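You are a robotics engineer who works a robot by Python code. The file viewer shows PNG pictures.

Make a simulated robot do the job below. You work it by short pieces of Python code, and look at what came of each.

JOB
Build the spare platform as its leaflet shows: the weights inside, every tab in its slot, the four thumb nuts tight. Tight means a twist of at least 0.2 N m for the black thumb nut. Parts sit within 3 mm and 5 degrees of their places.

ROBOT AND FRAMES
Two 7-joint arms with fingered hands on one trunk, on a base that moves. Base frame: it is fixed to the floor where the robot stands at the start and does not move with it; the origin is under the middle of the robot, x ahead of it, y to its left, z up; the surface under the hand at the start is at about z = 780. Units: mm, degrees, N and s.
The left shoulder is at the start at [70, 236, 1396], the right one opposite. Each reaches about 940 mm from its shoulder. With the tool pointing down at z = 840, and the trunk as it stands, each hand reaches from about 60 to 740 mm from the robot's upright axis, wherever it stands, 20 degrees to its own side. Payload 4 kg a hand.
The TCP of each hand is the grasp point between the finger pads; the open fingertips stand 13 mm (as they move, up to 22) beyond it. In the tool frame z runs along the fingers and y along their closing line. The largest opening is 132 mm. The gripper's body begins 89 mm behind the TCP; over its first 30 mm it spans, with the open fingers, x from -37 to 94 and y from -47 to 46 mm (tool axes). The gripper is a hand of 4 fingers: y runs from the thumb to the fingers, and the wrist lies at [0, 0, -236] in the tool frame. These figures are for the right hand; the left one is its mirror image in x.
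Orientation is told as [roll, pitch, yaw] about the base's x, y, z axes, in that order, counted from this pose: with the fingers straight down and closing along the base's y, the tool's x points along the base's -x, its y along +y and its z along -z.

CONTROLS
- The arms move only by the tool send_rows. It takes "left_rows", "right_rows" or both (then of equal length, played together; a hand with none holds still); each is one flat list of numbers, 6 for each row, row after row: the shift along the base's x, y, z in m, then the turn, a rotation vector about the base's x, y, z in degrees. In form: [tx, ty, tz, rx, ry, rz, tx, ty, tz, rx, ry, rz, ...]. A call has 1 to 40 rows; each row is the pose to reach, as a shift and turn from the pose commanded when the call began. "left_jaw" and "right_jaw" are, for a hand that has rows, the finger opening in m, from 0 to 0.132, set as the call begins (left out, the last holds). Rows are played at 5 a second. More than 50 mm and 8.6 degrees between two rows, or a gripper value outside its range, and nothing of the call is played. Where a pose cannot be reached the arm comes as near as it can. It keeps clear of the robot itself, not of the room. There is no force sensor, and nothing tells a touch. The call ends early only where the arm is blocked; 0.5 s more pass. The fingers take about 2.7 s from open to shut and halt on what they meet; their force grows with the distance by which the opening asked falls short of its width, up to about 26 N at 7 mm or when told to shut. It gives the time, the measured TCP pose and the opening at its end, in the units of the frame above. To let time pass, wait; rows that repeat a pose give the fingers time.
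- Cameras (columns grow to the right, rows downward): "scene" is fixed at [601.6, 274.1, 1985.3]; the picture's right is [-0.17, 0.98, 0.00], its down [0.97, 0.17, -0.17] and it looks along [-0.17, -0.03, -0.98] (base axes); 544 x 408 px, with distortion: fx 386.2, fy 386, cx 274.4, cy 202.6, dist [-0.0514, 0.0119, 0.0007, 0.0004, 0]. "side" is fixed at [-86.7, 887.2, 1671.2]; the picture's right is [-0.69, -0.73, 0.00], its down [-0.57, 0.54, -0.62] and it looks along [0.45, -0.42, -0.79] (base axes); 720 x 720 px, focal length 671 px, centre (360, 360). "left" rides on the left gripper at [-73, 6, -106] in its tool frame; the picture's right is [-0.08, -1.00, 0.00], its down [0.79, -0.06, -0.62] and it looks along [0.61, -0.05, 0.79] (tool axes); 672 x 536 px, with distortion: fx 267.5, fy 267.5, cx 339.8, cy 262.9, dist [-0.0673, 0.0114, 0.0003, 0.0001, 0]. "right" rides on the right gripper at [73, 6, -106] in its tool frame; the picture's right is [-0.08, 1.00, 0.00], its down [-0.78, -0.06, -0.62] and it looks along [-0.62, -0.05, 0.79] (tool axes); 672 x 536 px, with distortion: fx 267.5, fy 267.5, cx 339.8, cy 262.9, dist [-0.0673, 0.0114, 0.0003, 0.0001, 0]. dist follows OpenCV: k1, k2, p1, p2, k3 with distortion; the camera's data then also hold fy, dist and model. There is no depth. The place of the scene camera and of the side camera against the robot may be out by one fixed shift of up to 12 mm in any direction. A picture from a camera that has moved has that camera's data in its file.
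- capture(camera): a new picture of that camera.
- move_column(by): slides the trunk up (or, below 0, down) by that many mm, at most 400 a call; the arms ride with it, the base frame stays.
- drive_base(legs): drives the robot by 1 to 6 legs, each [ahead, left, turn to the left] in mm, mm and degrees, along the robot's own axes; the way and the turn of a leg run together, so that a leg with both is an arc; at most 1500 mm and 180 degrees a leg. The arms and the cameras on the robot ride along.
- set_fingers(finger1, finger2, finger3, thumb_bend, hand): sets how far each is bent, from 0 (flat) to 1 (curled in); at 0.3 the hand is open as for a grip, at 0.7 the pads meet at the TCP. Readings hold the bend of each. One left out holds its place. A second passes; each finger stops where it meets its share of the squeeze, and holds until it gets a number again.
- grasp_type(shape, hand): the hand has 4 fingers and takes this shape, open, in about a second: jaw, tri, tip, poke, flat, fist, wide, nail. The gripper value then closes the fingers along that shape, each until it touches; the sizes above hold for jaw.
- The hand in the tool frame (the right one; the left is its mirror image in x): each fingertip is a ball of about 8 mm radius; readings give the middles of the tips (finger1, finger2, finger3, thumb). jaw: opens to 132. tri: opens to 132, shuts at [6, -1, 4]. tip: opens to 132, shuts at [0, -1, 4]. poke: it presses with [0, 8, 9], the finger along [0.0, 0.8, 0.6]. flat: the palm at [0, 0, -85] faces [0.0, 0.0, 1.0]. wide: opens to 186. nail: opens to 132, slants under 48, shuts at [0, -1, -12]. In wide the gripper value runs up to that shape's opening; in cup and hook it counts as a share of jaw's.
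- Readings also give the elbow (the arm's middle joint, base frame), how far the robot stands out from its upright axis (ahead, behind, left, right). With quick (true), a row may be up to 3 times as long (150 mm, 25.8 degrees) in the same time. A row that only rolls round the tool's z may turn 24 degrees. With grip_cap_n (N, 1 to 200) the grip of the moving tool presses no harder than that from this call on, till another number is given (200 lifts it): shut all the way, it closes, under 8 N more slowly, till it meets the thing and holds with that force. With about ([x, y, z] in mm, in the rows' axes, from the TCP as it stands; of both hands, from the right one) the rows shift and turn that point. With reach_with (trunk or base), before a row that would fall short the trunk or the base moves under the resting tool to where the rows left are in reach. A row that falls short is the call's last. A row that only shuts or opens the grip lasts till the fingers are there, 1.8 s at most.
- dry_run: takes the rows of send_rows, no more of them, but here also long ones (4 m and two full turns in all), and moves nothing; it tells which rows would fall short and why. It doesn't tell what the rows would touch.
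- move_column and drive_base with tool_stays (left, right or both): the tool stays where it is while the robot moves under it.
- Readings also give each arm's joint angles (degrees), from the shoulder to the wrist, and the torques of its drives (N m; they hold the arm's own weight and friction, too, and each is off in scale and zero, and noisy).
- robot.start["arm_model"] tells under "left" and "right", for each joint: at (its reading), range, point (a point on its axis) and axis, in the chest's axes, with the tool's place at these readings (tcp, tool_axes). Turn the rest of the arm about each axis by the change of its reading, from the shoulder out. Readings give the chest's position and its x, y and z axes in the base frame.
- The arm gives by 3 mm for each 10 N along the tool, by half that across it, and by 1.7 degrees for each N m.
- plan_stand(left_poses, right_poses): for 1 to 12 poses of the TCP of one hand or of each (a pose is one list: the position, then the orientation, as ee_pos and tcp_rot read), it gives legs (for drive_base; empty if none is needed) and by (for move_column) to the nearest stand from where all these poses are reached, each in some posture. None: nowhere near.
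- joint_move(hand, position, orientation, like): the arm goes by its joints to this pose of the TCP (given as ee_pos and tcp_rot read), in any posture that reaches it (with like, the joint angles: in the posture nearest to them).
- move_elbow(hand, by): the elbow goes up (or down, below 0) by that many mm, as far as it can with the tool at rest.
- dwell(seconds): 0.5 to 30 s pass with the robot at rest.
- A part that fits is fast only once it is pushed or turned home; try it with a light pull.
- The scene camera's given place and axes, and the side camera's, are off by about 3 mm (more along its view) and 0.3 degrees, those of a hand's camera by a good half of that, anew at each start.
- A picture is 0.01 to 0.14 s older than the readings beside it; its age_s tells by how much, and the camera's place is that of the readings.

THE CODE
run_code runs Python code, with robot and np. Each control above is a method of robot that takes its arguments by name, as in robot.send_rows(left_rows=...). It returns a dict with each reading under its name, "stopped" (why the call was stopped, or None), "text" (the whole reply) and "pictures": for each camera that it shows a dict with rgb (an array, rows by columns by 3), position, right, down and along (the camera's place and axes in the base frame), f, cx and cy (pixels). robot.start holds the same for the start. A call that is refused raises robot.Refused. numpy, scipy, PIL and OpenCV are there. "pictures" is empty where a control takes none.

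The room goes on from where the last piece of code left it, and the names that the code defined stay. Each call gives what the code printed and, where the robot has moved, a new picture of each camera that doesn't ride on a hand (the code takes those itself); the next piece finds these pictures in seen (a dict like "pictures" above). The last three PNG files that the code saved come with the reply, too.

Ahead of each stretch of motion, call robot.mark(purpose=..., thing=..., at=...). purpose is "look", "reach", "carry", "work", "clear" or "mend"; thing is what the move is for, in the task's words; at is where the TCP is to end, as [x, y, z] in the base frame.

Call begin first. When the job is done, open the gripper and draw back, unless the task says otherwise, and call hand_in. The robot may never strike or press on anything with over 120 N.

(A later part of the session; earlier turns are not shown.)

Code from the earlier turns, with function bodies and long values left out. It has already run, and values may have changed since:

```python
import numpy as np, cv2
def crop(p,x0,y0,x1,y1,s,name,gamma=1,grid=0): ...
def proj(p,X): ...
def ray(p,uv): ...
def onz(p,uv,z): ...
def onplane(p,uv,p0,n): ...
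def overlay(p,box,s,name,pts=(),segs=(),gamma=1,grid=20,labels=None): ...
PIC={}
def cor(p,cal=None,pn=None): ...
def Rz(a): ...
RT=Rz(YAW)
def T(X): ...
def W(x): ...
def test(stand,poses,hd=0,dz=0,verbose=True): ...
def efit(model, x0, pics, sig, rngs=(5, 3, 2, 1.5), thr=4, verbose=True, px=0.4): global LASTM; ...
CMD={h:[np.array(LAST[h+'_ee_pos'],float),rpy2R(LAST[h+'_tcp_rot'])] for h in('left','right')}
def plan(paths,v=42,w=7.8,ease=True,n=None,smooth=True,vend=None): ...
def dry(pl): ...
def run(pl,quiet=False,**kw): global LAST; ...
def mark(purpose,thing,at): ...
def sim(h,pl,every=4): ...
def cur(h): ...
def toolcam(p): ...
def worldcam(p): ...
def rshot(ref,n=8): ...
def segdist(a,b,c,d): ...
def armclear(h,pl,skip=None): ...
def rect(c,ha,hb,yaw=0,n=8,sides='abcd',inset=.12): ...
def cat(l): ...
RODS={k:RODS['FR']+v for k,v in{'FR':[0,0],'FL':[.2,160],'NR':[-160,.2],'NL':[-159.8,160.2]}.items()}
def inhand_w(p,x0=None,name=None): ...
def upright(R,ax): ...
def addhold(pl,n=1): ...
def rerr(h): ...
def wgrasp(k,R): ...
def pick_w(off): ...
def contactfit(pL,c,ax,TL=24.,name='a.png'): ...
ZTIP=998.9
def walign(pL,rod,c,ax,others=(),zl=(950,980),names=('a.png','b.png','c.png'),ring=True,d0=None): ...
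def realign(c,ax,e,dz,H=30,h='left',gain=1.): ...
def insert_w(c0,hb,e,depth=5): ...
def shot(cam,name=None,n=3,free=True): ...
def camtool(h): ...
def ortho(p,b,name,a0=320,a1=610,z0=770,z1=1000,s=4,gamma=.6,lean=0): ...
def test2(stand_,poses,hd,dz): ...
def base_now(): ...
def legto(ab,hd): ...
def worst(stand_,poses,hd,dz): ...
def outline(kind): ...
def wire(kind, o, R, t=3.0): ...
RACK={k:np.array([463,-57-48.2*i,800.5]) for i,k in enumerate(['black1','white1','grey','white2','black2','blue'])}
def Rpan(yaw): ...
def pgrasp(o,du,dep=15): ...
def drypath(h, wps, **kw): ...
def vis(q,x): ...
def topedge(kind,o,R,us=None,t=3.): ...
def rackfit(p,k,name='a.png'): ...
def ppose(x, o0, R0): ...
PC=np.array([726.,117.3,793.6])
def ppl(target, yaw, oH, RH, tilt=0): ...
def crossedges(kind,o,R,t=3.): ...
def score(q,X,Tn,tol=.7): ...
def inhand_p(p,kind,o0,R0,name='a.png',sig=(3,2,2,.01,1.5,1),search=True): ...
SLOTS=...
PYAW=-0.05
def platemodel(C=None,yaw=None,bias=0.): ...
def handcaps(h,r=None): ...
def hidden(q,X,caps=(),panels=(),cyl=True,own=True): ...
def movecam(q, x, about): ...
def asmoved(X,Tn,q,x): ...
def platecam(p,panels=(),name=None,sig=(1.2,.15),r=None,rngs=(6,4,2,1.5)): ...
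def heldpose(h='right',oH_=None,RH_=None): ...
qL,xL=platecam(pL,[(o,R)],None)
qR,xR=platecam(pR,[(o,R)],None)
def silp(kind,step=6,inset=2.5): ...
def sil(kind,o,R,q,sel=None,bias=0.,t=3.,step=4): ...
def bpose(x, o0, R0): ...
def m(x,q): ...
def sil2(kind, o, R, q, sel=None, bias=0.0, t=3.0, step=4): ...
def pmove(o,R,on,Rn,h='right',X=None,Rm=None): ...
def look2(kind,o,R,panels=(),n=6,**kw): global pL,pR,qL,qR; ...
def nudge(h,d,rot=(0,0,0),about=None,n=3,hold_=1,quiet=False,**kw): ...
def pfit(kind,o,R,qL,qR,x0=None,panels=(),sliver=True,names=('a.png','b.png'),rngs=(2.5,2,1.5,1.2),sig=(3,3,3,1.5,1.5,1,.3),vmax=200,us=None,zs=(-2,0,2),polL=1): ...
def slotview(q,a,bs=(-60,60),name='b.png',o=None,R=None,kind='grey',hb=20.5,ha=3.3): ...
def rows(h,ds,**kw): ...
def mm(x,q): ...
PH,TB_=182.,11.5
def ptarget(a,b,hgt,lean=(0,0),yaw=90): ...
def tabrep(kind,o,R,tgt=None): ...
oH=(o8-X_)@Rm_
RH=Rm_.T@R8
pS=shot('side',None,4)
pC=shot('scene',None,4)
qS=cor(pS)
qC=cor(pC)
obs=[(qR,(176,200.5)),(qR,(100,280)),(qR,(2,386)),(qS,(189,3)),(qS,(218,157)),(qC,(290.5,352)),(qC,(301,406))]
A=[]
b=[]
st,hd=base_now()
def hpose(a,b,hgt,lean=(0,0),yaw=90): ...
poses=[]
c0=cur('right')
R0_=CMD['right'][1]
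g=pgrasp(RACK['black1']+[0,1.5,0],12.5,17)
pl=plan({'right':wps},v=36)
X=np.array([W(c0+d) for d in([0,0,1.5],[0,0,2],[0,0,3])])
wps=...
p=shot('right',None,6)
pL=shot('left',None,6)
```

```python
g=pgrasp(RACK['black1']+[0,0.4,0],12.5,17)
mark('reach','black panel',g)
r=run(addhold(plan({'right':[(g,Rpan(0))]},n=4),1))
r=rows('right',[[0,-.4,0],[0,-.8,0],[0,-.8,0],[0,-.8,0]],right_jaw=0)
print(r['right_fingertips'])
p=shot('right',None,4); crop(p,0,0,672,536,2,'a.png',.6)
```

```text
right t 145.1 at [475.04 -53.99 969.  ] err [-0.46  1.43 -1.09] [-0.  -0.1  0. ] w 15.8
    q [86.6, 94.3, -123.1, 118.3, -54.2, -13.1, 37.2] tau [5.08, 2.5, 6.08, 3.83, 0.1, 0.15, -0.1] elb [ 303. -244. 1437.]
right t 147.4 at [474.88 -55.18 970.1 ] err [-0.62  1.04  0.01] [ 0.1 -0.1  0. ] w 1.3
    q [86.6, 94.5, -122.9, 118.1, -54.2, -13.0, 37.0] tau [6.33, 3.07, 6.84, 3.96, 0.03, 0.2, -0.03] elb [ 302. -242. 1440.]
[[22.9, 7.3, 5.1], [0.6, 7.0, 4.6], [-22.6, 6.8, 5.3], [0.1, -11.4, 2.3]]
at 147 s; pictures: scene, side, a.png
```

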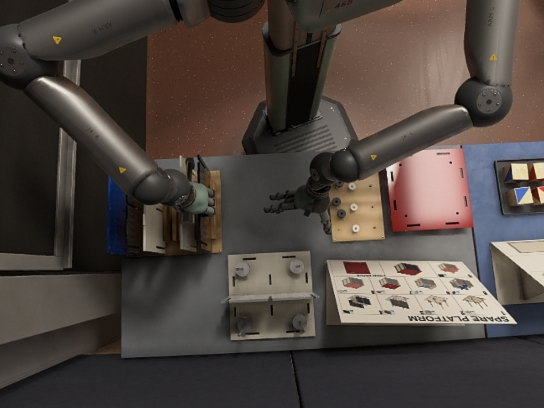

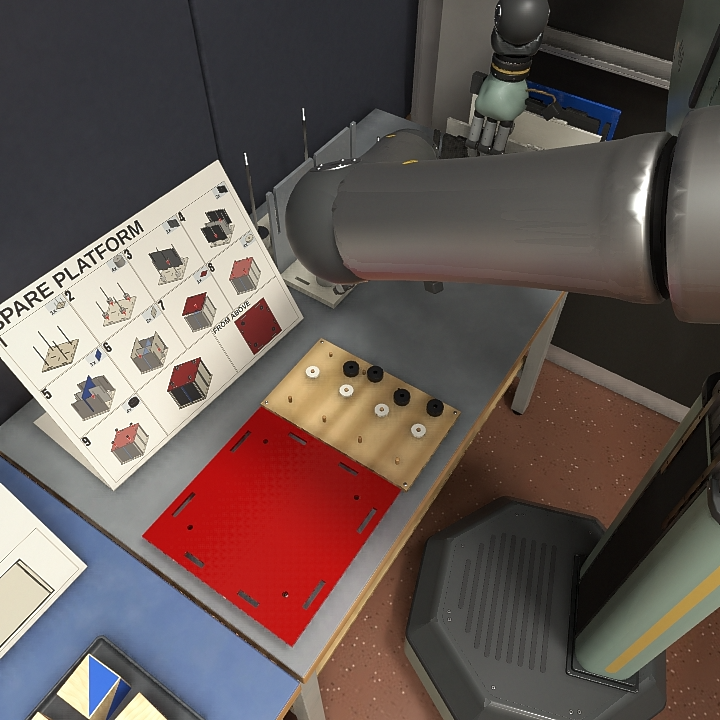

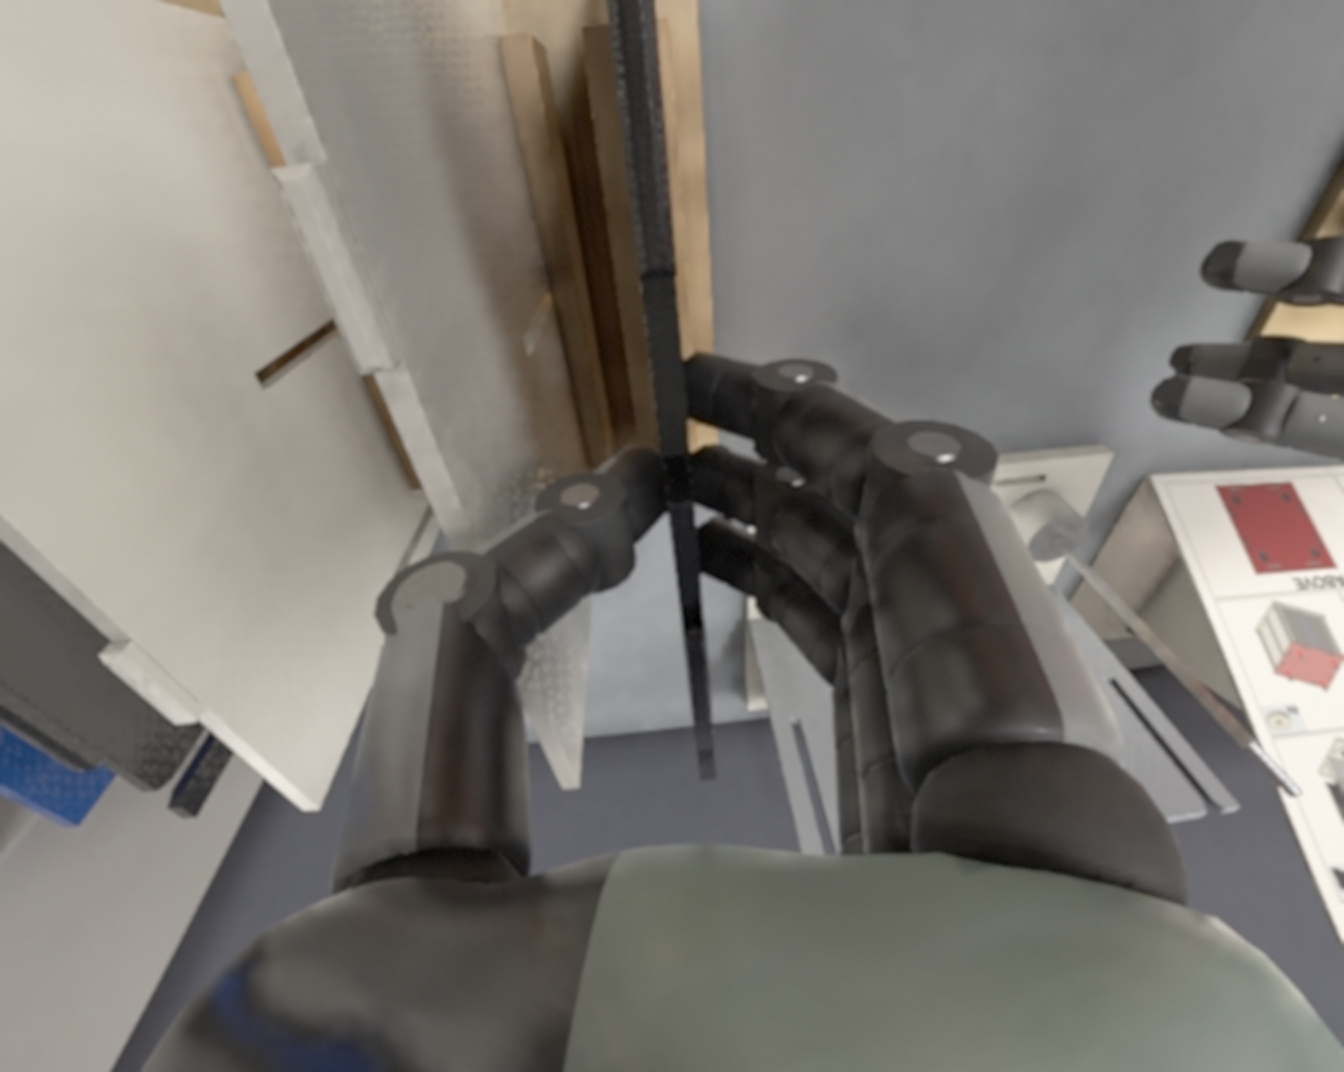

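```python
c0=cur('right')
oH=np.array([8.,-17.,169.8]); 
xt,Rt_=hpose(111,0,42,(-2,0),-90); xu,Ru=hpose(110,0,222,(-2,0),-90); print(xt,xu)
wps=[(c0+[0,0,25],None),(c0+[0,0,56],None),((520,-50,1115),None),((600,-30,1192),Rpan(-15)),((700,30,1207),Rpan(-55)),((795,95,1207),Rz(3)@Ru),(xu+[0,0,-8],Ru),((xu+xt)/2,Ru),(xt,Rt_)]
print(drypath('right',wps)); pl=plan({'right':wps},v=30,w=6.5); print(len(pl['right'][0])); sim('right',pl,2); armclear('right',pl)
def panelclear(pl,oH,RH,kind='black',h='right'):
    X,Rm=pl[h]; out=[]
    for x,Rr in zip(X,Rm):
        o=T(x+Rr@oH); R=T((Rr@RH).T).T; best=1e9
        for k,rd in RODS.items():
            P=np.c_[np.tile(rd,(40,1)),np.linspace(794,ZTIP,40)]; c=(P-o)@R; d=np.linalg.norm(np.maximum(np.maximum(c-[125,3,187.5],[-125,-3,-11.5]-c),0),axis=1).min()-3; best=min(best,d)
        cs=o+np.array([[u,0,v] for u in(-125,125) for v in(-11.5,187)])@R.T
        out.append((round(best),round(cs[:,0].max()),round(cs[:,1].max()),round(cs[:,1].min()),round(cs[:,2].min())))
    print('rod gap, max a, max b, min b, min z',out)
panelclear(pl,oH,RH)
```

```text
[ 829.89  105.46 1017.39] [ 828.89  105.46 1197.39]
right hand would fall short: row 20, 21, 22, 23 (row 20: joint 1, 2 at its end (1 is at the shoulder); short by 32.0 mm and 0.0 degrees; another posture of the arm reaches the last pose; with reach_with the robot looks for a place  first at [ 829.  105. 1100.]
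30
0 [475. -56. 981.] [  87.   95. -122.  118.  -57.  -12.   37.] 0.0 elb [ 300. -244. 1440.]
2 [ 476.  -56. 1033.] [  92.   99. -115.  123.  -68.  -10.   40.] 0.0 elb [ 276. -251. 1442.]
4 [ 499.  -53. 1085.] [  97.   98. -108.  123.  -79.   -4.   43.] 0.0 elb [ 283. -250. 1444.]
6 [ 533.  -48. 1132.] [ 100.   94. -102.  120.  -84.    1.   47.] 23.4 elb [ 308. -242. 1451.]
8 [ 572.  -39. 1174.] [104.  88. -98. 113. -84.   5.  54.] 86.7 elb [ 341. -228. 1463.]
10 [ 615.  -23. 1196.] [ 115.   80. -108.  106.  -84.    7.   64.] 78.9 elb [ 377. -207. 1484.]
12 [ 646.   -6. 1202.] [ 122.   74. -119.  101.  -84.   10.   77.] 26.0 elb [ 401. -186. 1509.]
14 [ 675.   14. 1206.] [ 121.   68. -120.   96.  -84.   11.   90.] 0.0 elb [ 425. -162. 1524.]
16 [ 707.   35. 1207.] [ 118.   61. -119.   89.  -81.   12.  102.] 0.0 elb [ 450. -134. 1532.]
18 [ 741.   61. 1207.] [ 115.   56. -118.   83.  -79.   12.  115.] 0.0 elb [ 471. -105. 1535.]
20 [ 780.   87. 1207.] [ 111.   48. -117.   74.  -77.   13.  126.] 0.0 elb [ 494.  -66. 1535.]
22 [ 828.  105. 1191.] [ 106.   38. -118.   56.  -75.   17.  127.] 0.0 elb [ 519.   -7. 1523.]
24 [ 829.  105. 1134.] [ 100.   38. -118.   56.  -69.   15.  128.] 0.0 elb [ 524.   -6. 1494.]
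26 [ 830.  105. 1075.] [  94.   37. -118.   53.  -63.   14.  129.] 0.0 elb [ 528.    1. 1462.]
28 [ 830.  105. 1027.] [  88.   35. -119.   49.  -59.   14.  128.] 0.0 elb [ 530.   14. 1434.]
29 [ 830.  105. 1017.] [  87.   35. -119.   48.  -58.   14.  128.] 0.0 elb [ 530.   17. 1428.]
{'FR': (104, 'hand'), 'FL': (99, 'cam'), 'NR': (175, 'hand'), 'NL': (188, 'hand')} elbow [ 530.   17. 1428.] q [  87.   35. -119.   48.  -58.   14.  128.]
rod gap, max a, max b, min b, min z [(104, 593, -54, -62, 796), (104, 593, -54, -62, 819), (104, 593, -54, -62, 848), (100, 602, -53, -61, 875), (93, 616, -51, -59, 900), (87, 633, -49, -57, 924), (89, 650, -39, -59, 947), (90, 667, -27, -62, 969), (87, 686, -14, -64, 989), (80, 707, 3, -66, 1005), (69, 723, 25, -69, 1011), (56, 734, 47, -72, 1014), (41, 742, 69, -74, 1017), (27, 749, 91, -75, 1020), (21, 756, 112, -74, 1021), (28, 762, 132, -71, 1022), (47, 768, 152, -67, 1022), (40, 774, 171, -58, 1022), (52, 781, 190, -48, 1023), (37, 789, 208, -37, 1024), (26, 800, 223, -25, 1024), (22, 816, 235, -15, 1023), (25, 836, 242, -8, 1010), (24, 836, 242, -8, 981), (23, 837, 242, -8, 952), (22, 837, 242, -8, 923), (21, 837, 242, -8, 894), (20, 837, 242, -8, 865), (20, 837, 242, -8, 845), (19, 837, 242, -8, 836)]
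at 147 s; pictures: scene, side
```

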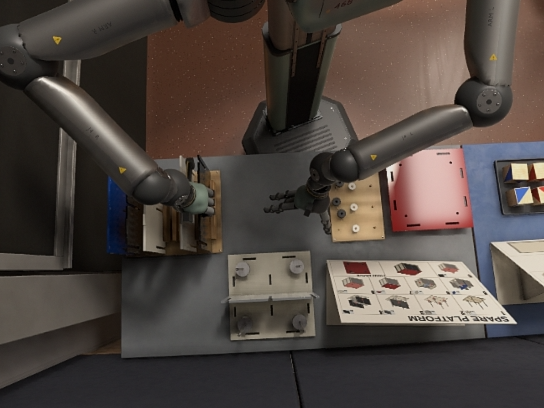

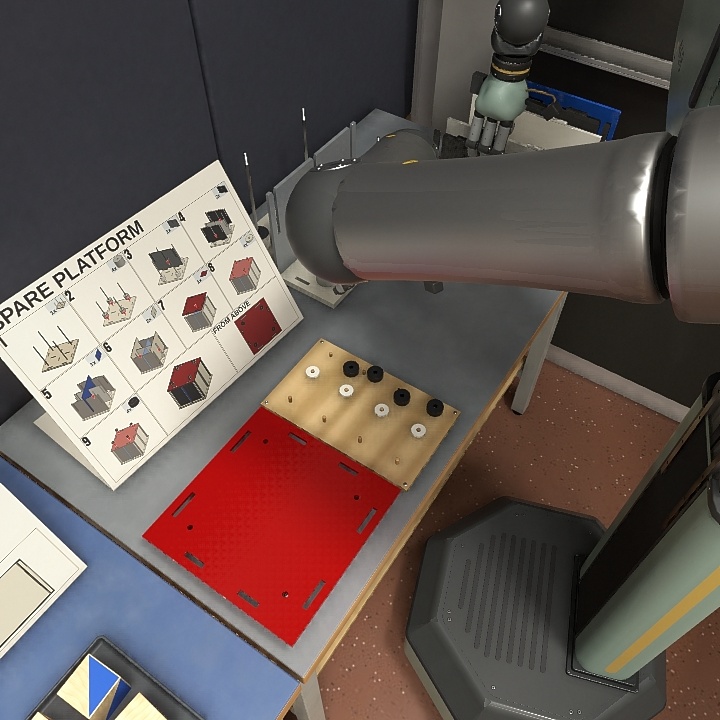

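```python
cands={
'A':[((590,-56,1095),None),((680,-60,1190),Rpan(-10)),((740,30,1207),Rpan(-58)),((800,95,1207),Rz(3)@Ru)],
'B':[((590,-60,1095),None),((700,-90,1190),Rpan(-12)),((745,10,1207),Rpan(-58)),((800,92,1207),Rz(3)@Ru)],
'C':[((560,-56,1085),None),((660,-50,1185),Rpan(-8)),((730,30,1207),Rpan(-55)),((800,95,1207),Rz(3)@Ru)],
'D':[((610,-56,1080),None),((720,-70,1185),Rpan(-10)),((760,30,1205),Rpan(-58)),((805,95,1205),Rz(3)@Ru)],
}
for k,mid in cands.items():
    wps=[(c0+[0,0,25],None),(c0+[0,0,56],None)]+mid+[(xu+[0,0,-8],Ru),((xu+xt)/2,Ru),(xt,Rt_)]
    print(k,drypath('right',wps,v=30,w=6.5))
wps=[(c0+[0,0,25],None),(c0+[0,0,56],None)]+cands['A']+[(xu+[0,0,-8],Ru),((xu+xt)/2,Ru),(xt,Rt_)]
pl=plan({'right':wps},v=30,w=6.5); sim('right',pl,2); panelclear(pl,oH,RH)
```

```text
A every row is in reach
B every row is in reach
C every row is in reach
D every row is in reach
0 [475. -56. 981.] [  87.   95. -122.  118.  -57.  -12.   37.] 0.0 elb [ 300. -244. 1440.]
2 [ 477.  -56. 1033.] [  92.   99. -115.  123.  -68.   -9.   40.] 0.0 elb [ 277. -251. 1442.]
4 [ 526.  -56. 1065.] [  95.   94. -110.  117.  -74.   -4.   40.] 0.0 elb [ 307. -242. 1446.]
6 [ 580.  -56. 1088.] [  98.   87. -108.  107.  -77.    0.   38.] 0.0 elb [ 345. -226. 1453.]
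8 [ 623.  -58. 1128.] [ 101.   82. -105.   99.  -83.    4.   38.] 0.0 elb [ 372. -211. 1463.]
10 [ 662.  -61. 1172.] [ 109.   76. -109.   90.  -84.    8.   38.] 38.4 elb [ 397. -193. 1484.]
12 [ 691.  -53. 1195.] [ 117.   71. -118.   84.  -84.   12.   48.] 20.5 elb [ 418. -173. 1508.]
14 [ 706.  -32. 1201.] [ 118.   67. -119.   83.  -84.   13.   63.] 2.4 elb [ 431. -158. 1518.]
16 [ 720.   -4. 1205.] [ 116.   63. -118.   82.  -83.   13.   79.] 0.0 elb [ 447. -140. 1524.]
18 [ 736.   25. 1207.] [ 114.   58. -116.   79.  -83.   13.   94.] 0.0 elb [ 465. -117. 1527.]
20 [ 757.   53. 1207.] [ 111.   54. -114.   76.  -81.   12.  108.] 0.0 elb [ 479.  -95. 1527.]
22 [ 784.   82. 1207.] [ 109.   49. -113.   71.  -80.   11.  121.] 0.0 elb [ 496.  -65. 1526.]
24 [ 827.  105. 1194.] [ 104.   39. -113.   56.  -77.   14.  125.] 0.0 elb [ 519.  -11. 1517.]
26 [ 829.  105. 1135.] [  99.   39. -114.   55.  -71.   12.  126.] 0.0 elb [ 524.   -7. 1488.]
28 [ 830.  105. 1076.] [  92.   38. -114.   52.  -66.   11.  127.] 0.0 elb [ 528.   -0. 1456.]
30 [ 830.  105. 1027.] [  87.   36. -115.   48.  -61.   12.  126.] 0.0 elb [ 529.   13. 1428.]
31 [ 830.  105. 1017.] [  86.   35. -115.   46.  -60.   12.  126.] 0.0 elb [ 530.   16. 1422.]
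rod gap, max a, max b, min b, min z [(104, 593, -54, -62, 797), (104, 593, -54, -62, 819), (104, 594, -54, -62, 849), (95, 616, -54, -62, 868), (89, 643, -54, -62, 880), (89, 670, -54, -62, 891), (90, 697, -54, -62, 903), (92, 720, -52, -65, 922), (95, 740, -49, -71, 943), (96, 759, -46, -76, 965), (95, 777, -43, -82, 988), (88, 795, -32, -87, 1006), (74, 801, -11, -93, 1010), (55, 804, 13, -96, 1014), (34, 804, 38, -96, 1016), (19, 804, 64, -93, 1019), (23, 803, 91, -88, 1021), (40, 802, 116, -82, 1022), (61, 801, 139, -75, 1022), (56, 800, 160, -67, 1022), (43, 799, 181, -56, 1023), (32, 802, 200, -43, 1023), (25, 806, 218, -30, 1024), (23, 814, 233, -17, 1025), (24, 835, 242, -8, 1012), (24, 836, 242, -8, 983), (23, 836, 242, -8, 954), (22, 837, 242, -8, 924), (21, 837, 242, -8, 895), (20, 837, 242, -8, 865), (20, 837, 242, -8, 845), (19, 837, 242, -8, 836)]
at 147 s; pictures: scene, side
```

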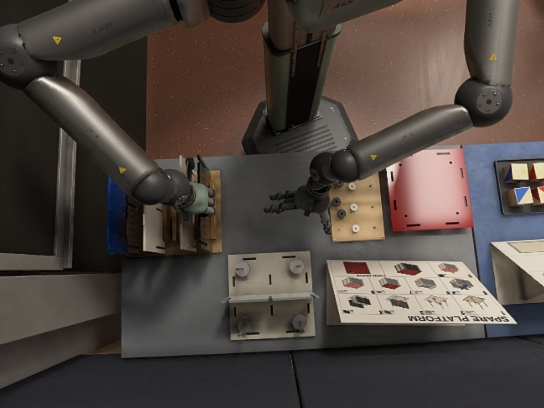

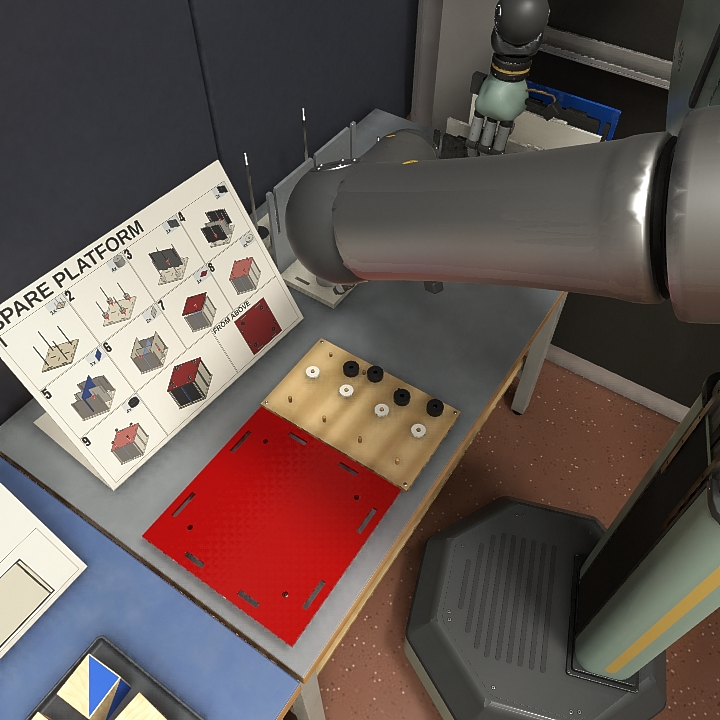

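```python
mark('carry','black panel',hpose(110,0,-11.5,(0,0),-90)[0])
r=rows('right',[[0,0,3],[0,0,9],[0,0,18],[0,0,30],[0,0,43],[0,0,56]])
p=shot('right',None,6); tq=toolcam(p)
o_=oH; R_=RH
def mh(x,q):
    o2,R2=ppose(x,oH,RH); P,D,N=silp('black',4); X,Tn=sil2('black',o2,R2,q,t=x[6]); s=(P[:,1]==0)&(np.abs(D[:,0])>.9)&(P[:,0]<45)&(P[:,0]>-110)
    return cat([topedge('black',o2,R2,np.r_[np.linspace(-68,-22,12),np.linspace(30,100,12)],t=x[6]),(X[s],Tn[s])])
x=efit(mh,[0,0,0,0,0,0,2.8],[tq],[.01,2,.01,1.5,.01,1,.3],rngs=(3,2,1.5),thr=2)
overlay(p,(270,0,390,400),3,'a.png',pts=proj(tq,mh(x,tq)[0]),gamma=.6); crop(p,270,0,390,240,6,'b.png',.5,20)
print(ppose(x,oH,RH))
```

```text
right t 149.4 at [ 473.51  -54.87 1027.7 ] err [-1.99  1.35  1.61] [ 0.1 -0.1  0. ] w 1.4
    q [89.7, 99.8, -113.9, 124.1, -66.7, -10.4, 40.1] tau [5.3, 1.86, 6.78, 4.18, 0.12, 0.2, 0.0] elb [ 273. -252. 1444.]
fit [-0.   -1.93  0.    1.02  0.    0.6   2.91] +- [0.01 0.04 0.01 0.03 0.01 0.04 0.03] n [64] med px 0.17
(array([  8.01, -15.71, 169.91]), array([[-1.  ,  0.01,  0.02],
       [ 0.01,  1.  ,  0.09],
       [-0.02,  0.09, -1.  ]]))
at 149 s; pictures: scene, side, a.png, b.png
```

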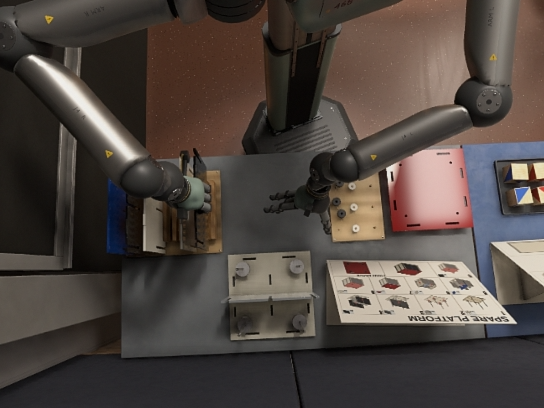

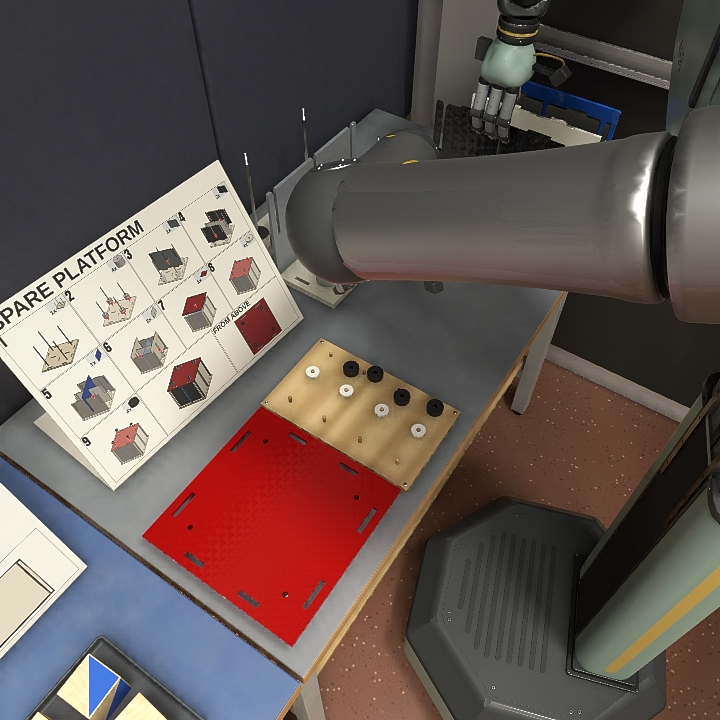

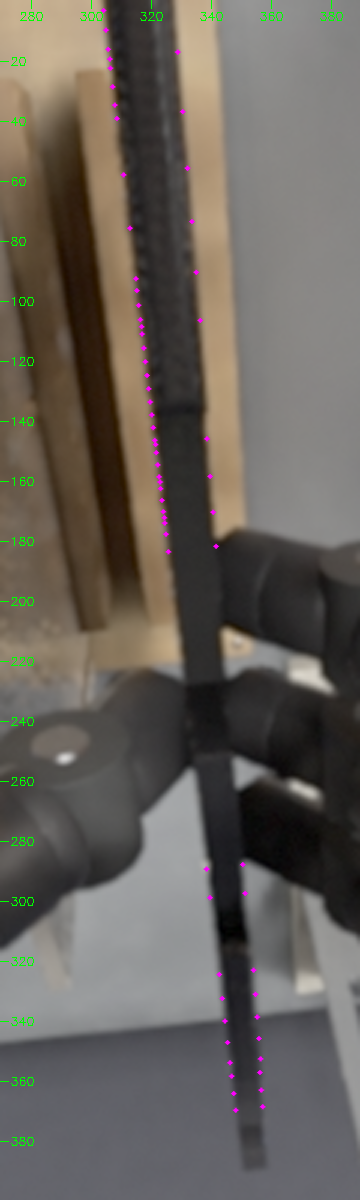

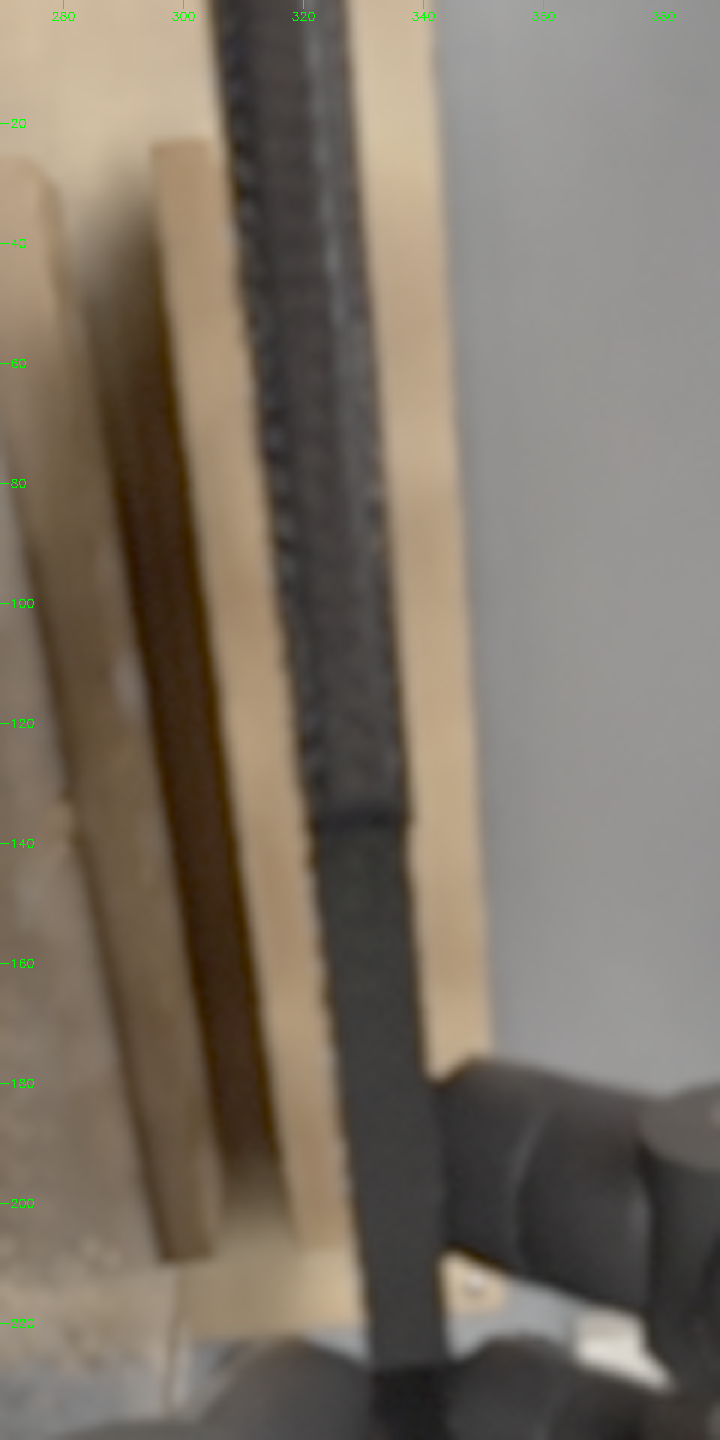

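```python
pB=p
def slotfit(q,k):
    a,b=SLOTS[k]; C=W(PC)+RT@Rz(PYAW)@[a,b,0]
    def m(x,q_):
        ha,hb=(x[2],x[3]) if k[0]=='L' else (x[3],x[2]); c=C+W([x[0],x[1],0])
        X,Tn=cat([rect(c,ha,hb,PYAW,12,'ac' if k[0]=='L' else 'bd',.15),rect(c,ha,hb,PYAW,3,'bd' if k[0]=='L' else 'ac',.7)])
        return X,Tn
    x=efit(m,[0,0,3.1,20.3 if k[0]=='L' else 15.3],[q],[1,1,1,1],rngs=(2,1.5,1.5),thr=4,verbose=False); return np.round(x,2)
for k in('Lfr','Lnr','Snm','Sfm'): print(k,slotfit(qR,k))
for k in('Lnl','Lnr','Snl','Snm'): print('left',k,slotfit(qL,k))
a=crop(qR,150,0,470,260,4,'a.png',.8,20)
g_=pB['rgb'].mean(2)
for row in(212,216,220): print(row,np.round(g_[row,326:350]).astype(int))
g_=PIC['gR1']['rgb'].mean(2)
for row in(212,216,220): print(row,np.round(g_[row,326:350]).astype(int))
for nm,pp in(('black',pB),('grey',PIC['gR1'])):
    print(nm,np.round(pp['rgb'].mean(2)[386,346:364]).astype(int))
```

```text
Lfr [ 0.   -0.11  3.25 20.19]
Lnr [-0.02 -0.02  3.15 20.28]
Snm [ 0.06 -0.02  2.84 15.02]
Sfm [-0.07  0.1   2.97 15.24]
left Lnl [-0.04 -0.11  3.09 20.48]
left Lnr [ 0.01  0.03  3.09 20.52]
left Snl [-0.28 -0.09  2.97 14.95]
left Snm [-0.13  0.01  3.09 15.54]
212 [120 119 106  75  39  17  15  15  15  14  15  14  14  15  14  14  16  39  85 127 143 140 137 131]
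216 [125 127 118  88  46  18  13  14  14  14  14  14  15  14  14  13  12  23  62 104 124 120 113 111]
220 [108 110 108  94  65  32  15  13  14  15  15  15  14  14  14  14  13  19  46  80 100 106 104 104]
212 [177 151 121  90  70  68  74  77  76  76  75  74  73  73  71  70  67  64  67 104 161 199 206 198]
216 [183 160 139 114  81  66  69  74  76  76  77  76  77  76  77  77  77  76  75  99 154 202 220 221]
220 [187 176 156 132  99  67  59  69  73  74  75  75  75  75  77  77  79  78  75  85 138 198 222 225]
black [57 57 57 54 46 36 33 32 33 33 32 34 41 51 56 57 57 57]
grey [181 175 174 168 153 148 150 151 151 150 153 172 215 246 245 208 148 105]
at 149 s; pictures: a.png
```

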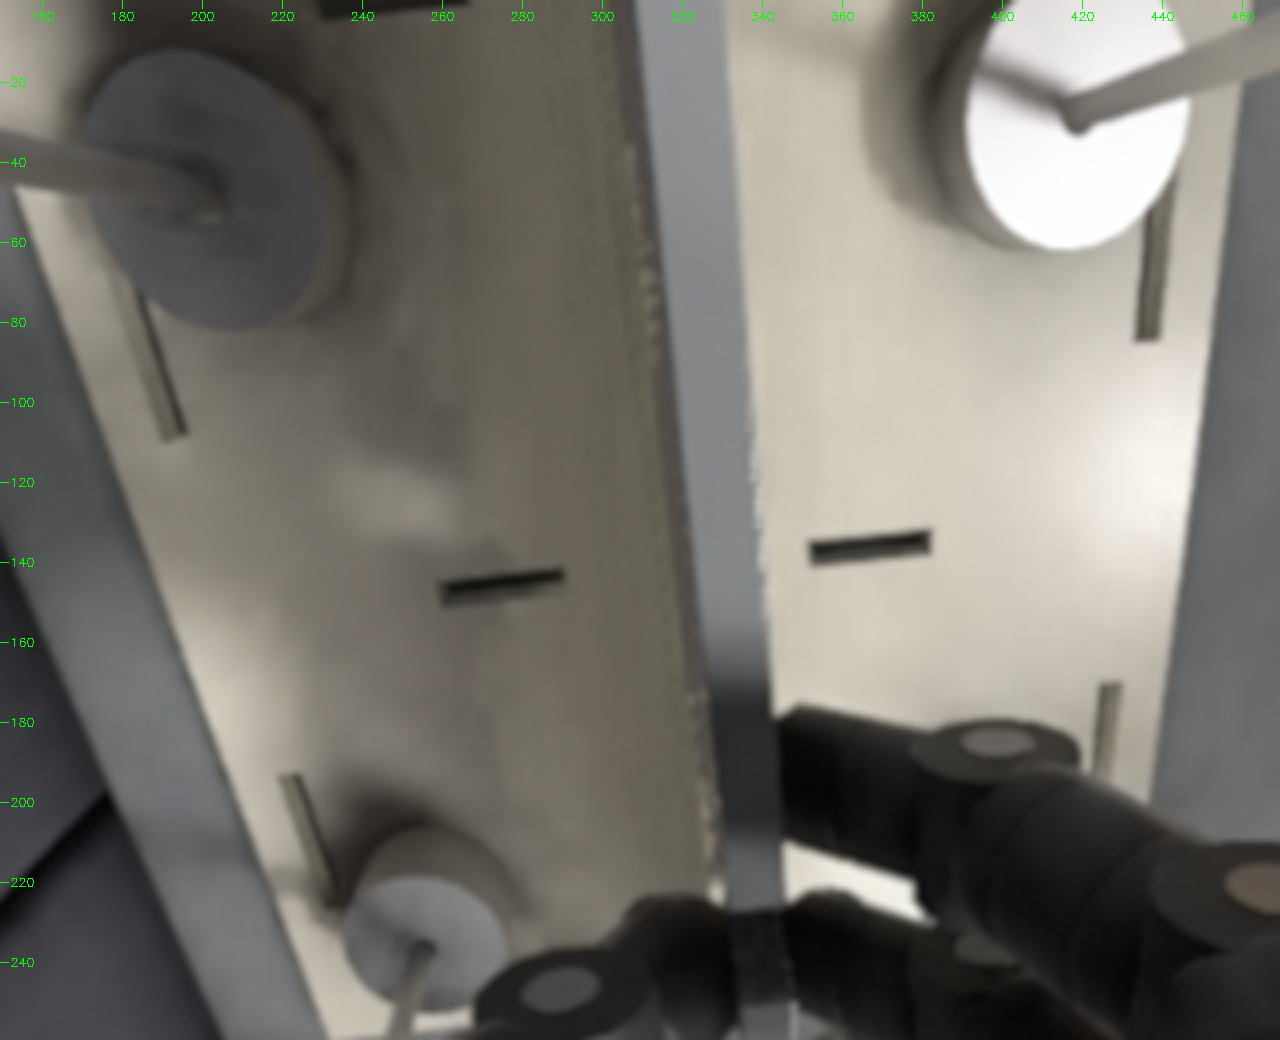

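```python
oH,RH=ppose(x,oH,RH)
xt,Rt_=hpose(112,0,40,(-2,0),-90); xu,Ru=hpose(111,0,222,(-2,0),-90)
wps=[((520,-56,1062),None),((590,-56,1097),None),((680,-60,1190),Rpan(-10)),((740,30,1207),Rpan(-58)),((800,95,1207),Rz(3)@Ru),(xu+[0,0,-8],Ru),((xu+xt)/2,Ru),(xt,Rt_)]
pl=addhold(plan({'right':wps},v=28,w=6),1); print(len(pl['right'][0]),dry(pl)[:200]); panelclear(pl,oH,RH)
if dry(pl).startswith('every'):
    r=run(pl)
    pL=shot('left',None,6); pR=shot('right',None,6); crop(pL,220,220,480,430,5,'a.png',.6,20); crop(pR,0,0,672,536,2,'b.png',.6)
```

```text
34 every row is in reach
right fingertips at the last pose, as now bent (base frame): [[790.0, 312.0, 1012.0], [795.0, 290.0, 1011.0], [800.0, 268.0, 1011.0], [778.0, 286.0, 1011.0]]
rod gap, max a, max b, min b, min z [(101, 600, -56, -61, 848), (94, 616, -56, -61, 862), (89, 638, -56, -61, 878), (89, 662, -56, -61, 890), (89, 687, -56, -61, 901), (90, 710, -56, -60, 914), (93, 730, -54, -65, 932), (95, 748, -51, -70, 952), (95, 765, -49, -75, 972), (94, 782, -45, -80, 993), (86, 797, -32, -86, 1006), (72, 802, -13, -91, 1010), (55, 805, 9, -93, 1013), (36, 806, 32, -93, 1016), (21, 806, 56, -91, 1018), (20, 804, 80, -87, 1020), (33, 803, 103, -82, 1021), (51, 801, 125, -77, 1022), (61, 800, 146, -71, 1022), (51, 800, 165, -63, 1022), (41, 800, 183, -53, 1023), (31, 802, 201, -42, 1023), (25, 805, 217, -31, 1024), (23, 811, 230, -19, 1025), (21, 829, 240, -10, 1018), (25, 837, 242, -8, 996), (24, 837, 242, -8, 969), (23, 838, 242, -8, 942), (23, 838, 242, -8, 915), (22, 838, 242, -8, 888), (21, 838, 242, -8, 861), (21, 838, 242, -8, 843), (20, 838, 242, -8, 834), (20, 838, 242, -8, 834)]
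right t 157.3 at [ 832.35  107.26 1015.5 ] err [-0.14  1.81  0.07] [-0.07 -0.13  0.18] w 1.4
    q [87.3, 35.3, -117.8, 48.3, -59.0, 13.7, 128.5] tau [24.56, 2.47, 5.98, -1.13, 0.38, -0.01, 0.0] elb [ 534.   18. 1429.]
at 157 s; pictures: scene, side, a.png, b.png
```

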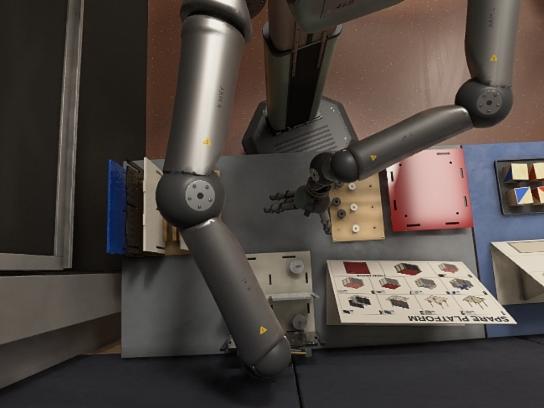

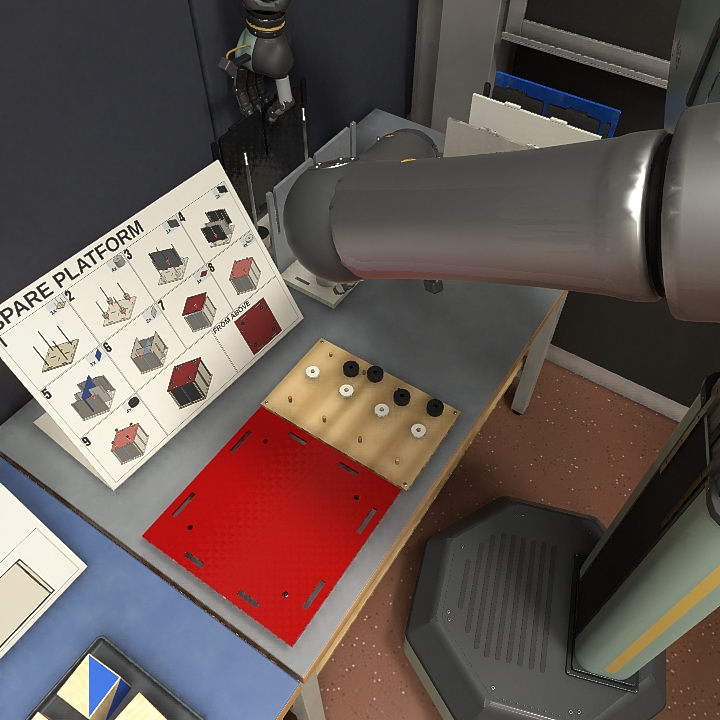

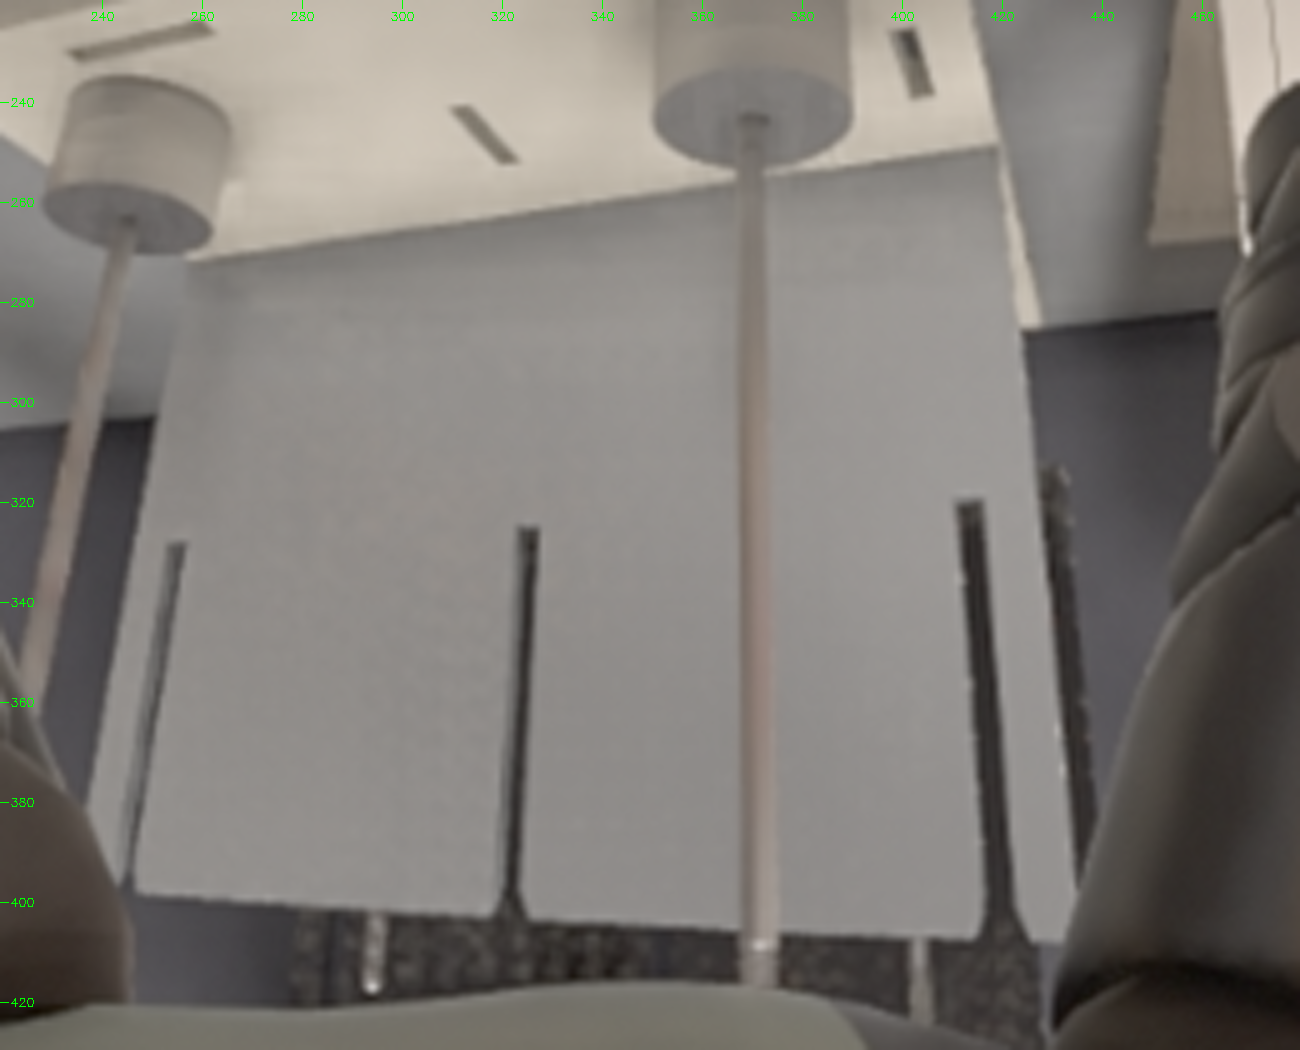

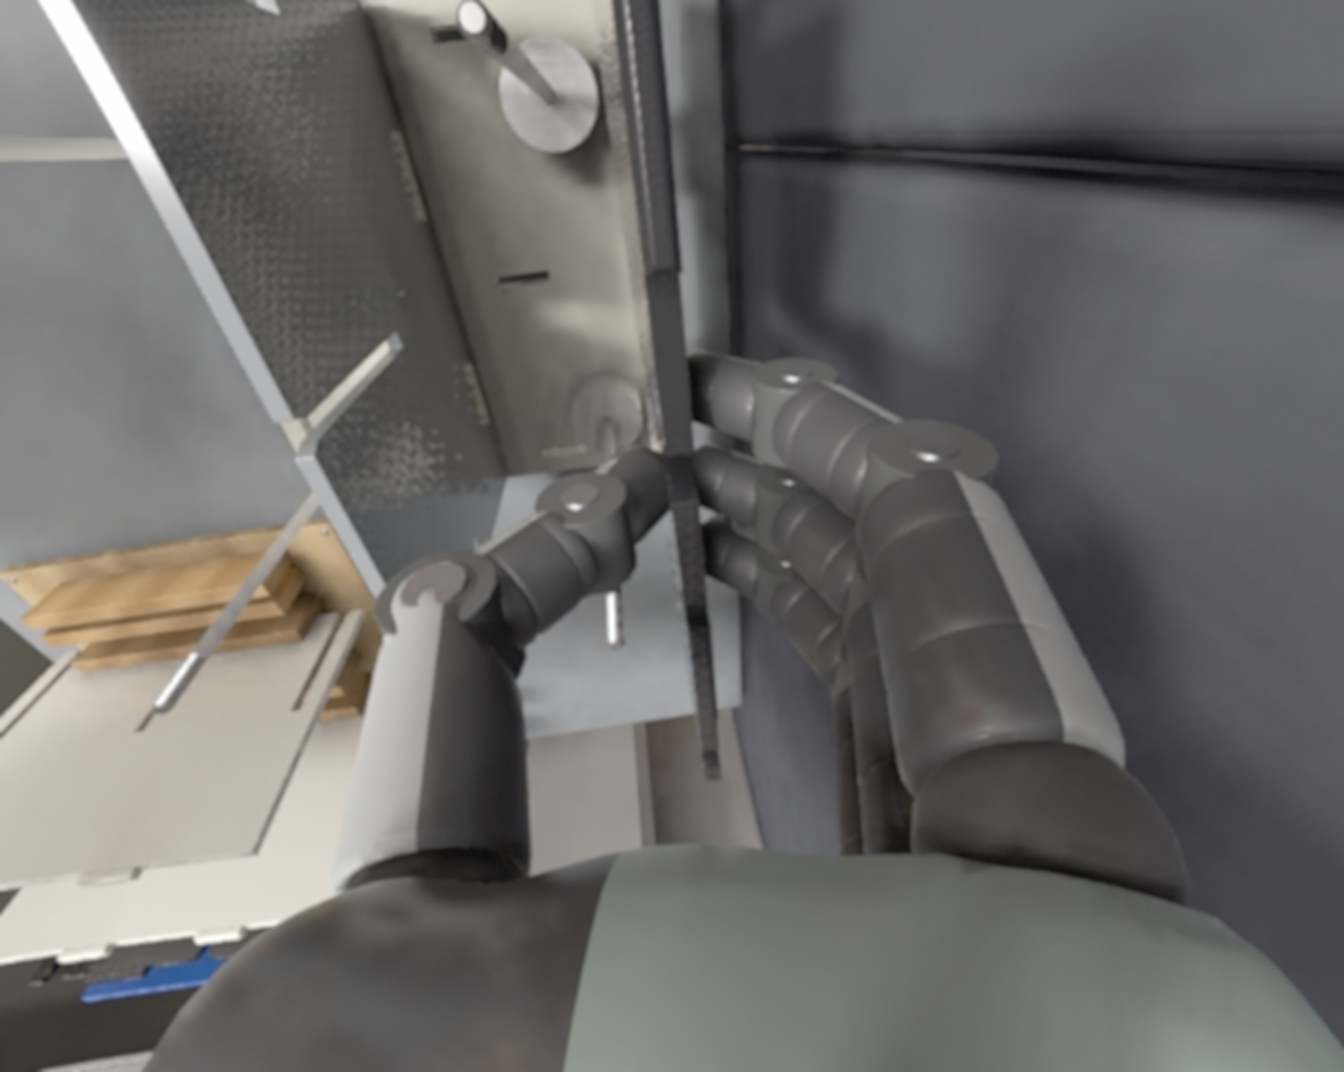

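```python
G=ptarget(0,0,-TB_,(0,0),90)
o,R=heldpose()
qL,xL=platecam(pL,[(o,R),G],'a.png'); qR,xR=platecam(pR,[(o,R),G],'b.png')
crop(pR,230,0,380,260,5,'c.png',.8,20)
print(T(qR['position']))
```

```text
fit [-0.93 -0.47  0.35 -0.07 -0.08  0.09  0.24] +- [0.46 0.52 0.61 0.08 0.12 0.08 0.07] n [88] med px 0.09
fit [-0.15 -0.88 -0.26 -0.05  0.02 -0.09  0.88] +- [0.75 0.79 0.64 0.13 0.13 0.17 0.18] n [35] med px 0.19
[ 825.1   175.77 1121.76]
at 157 s; pictures: a.png, b.png, c.png
```

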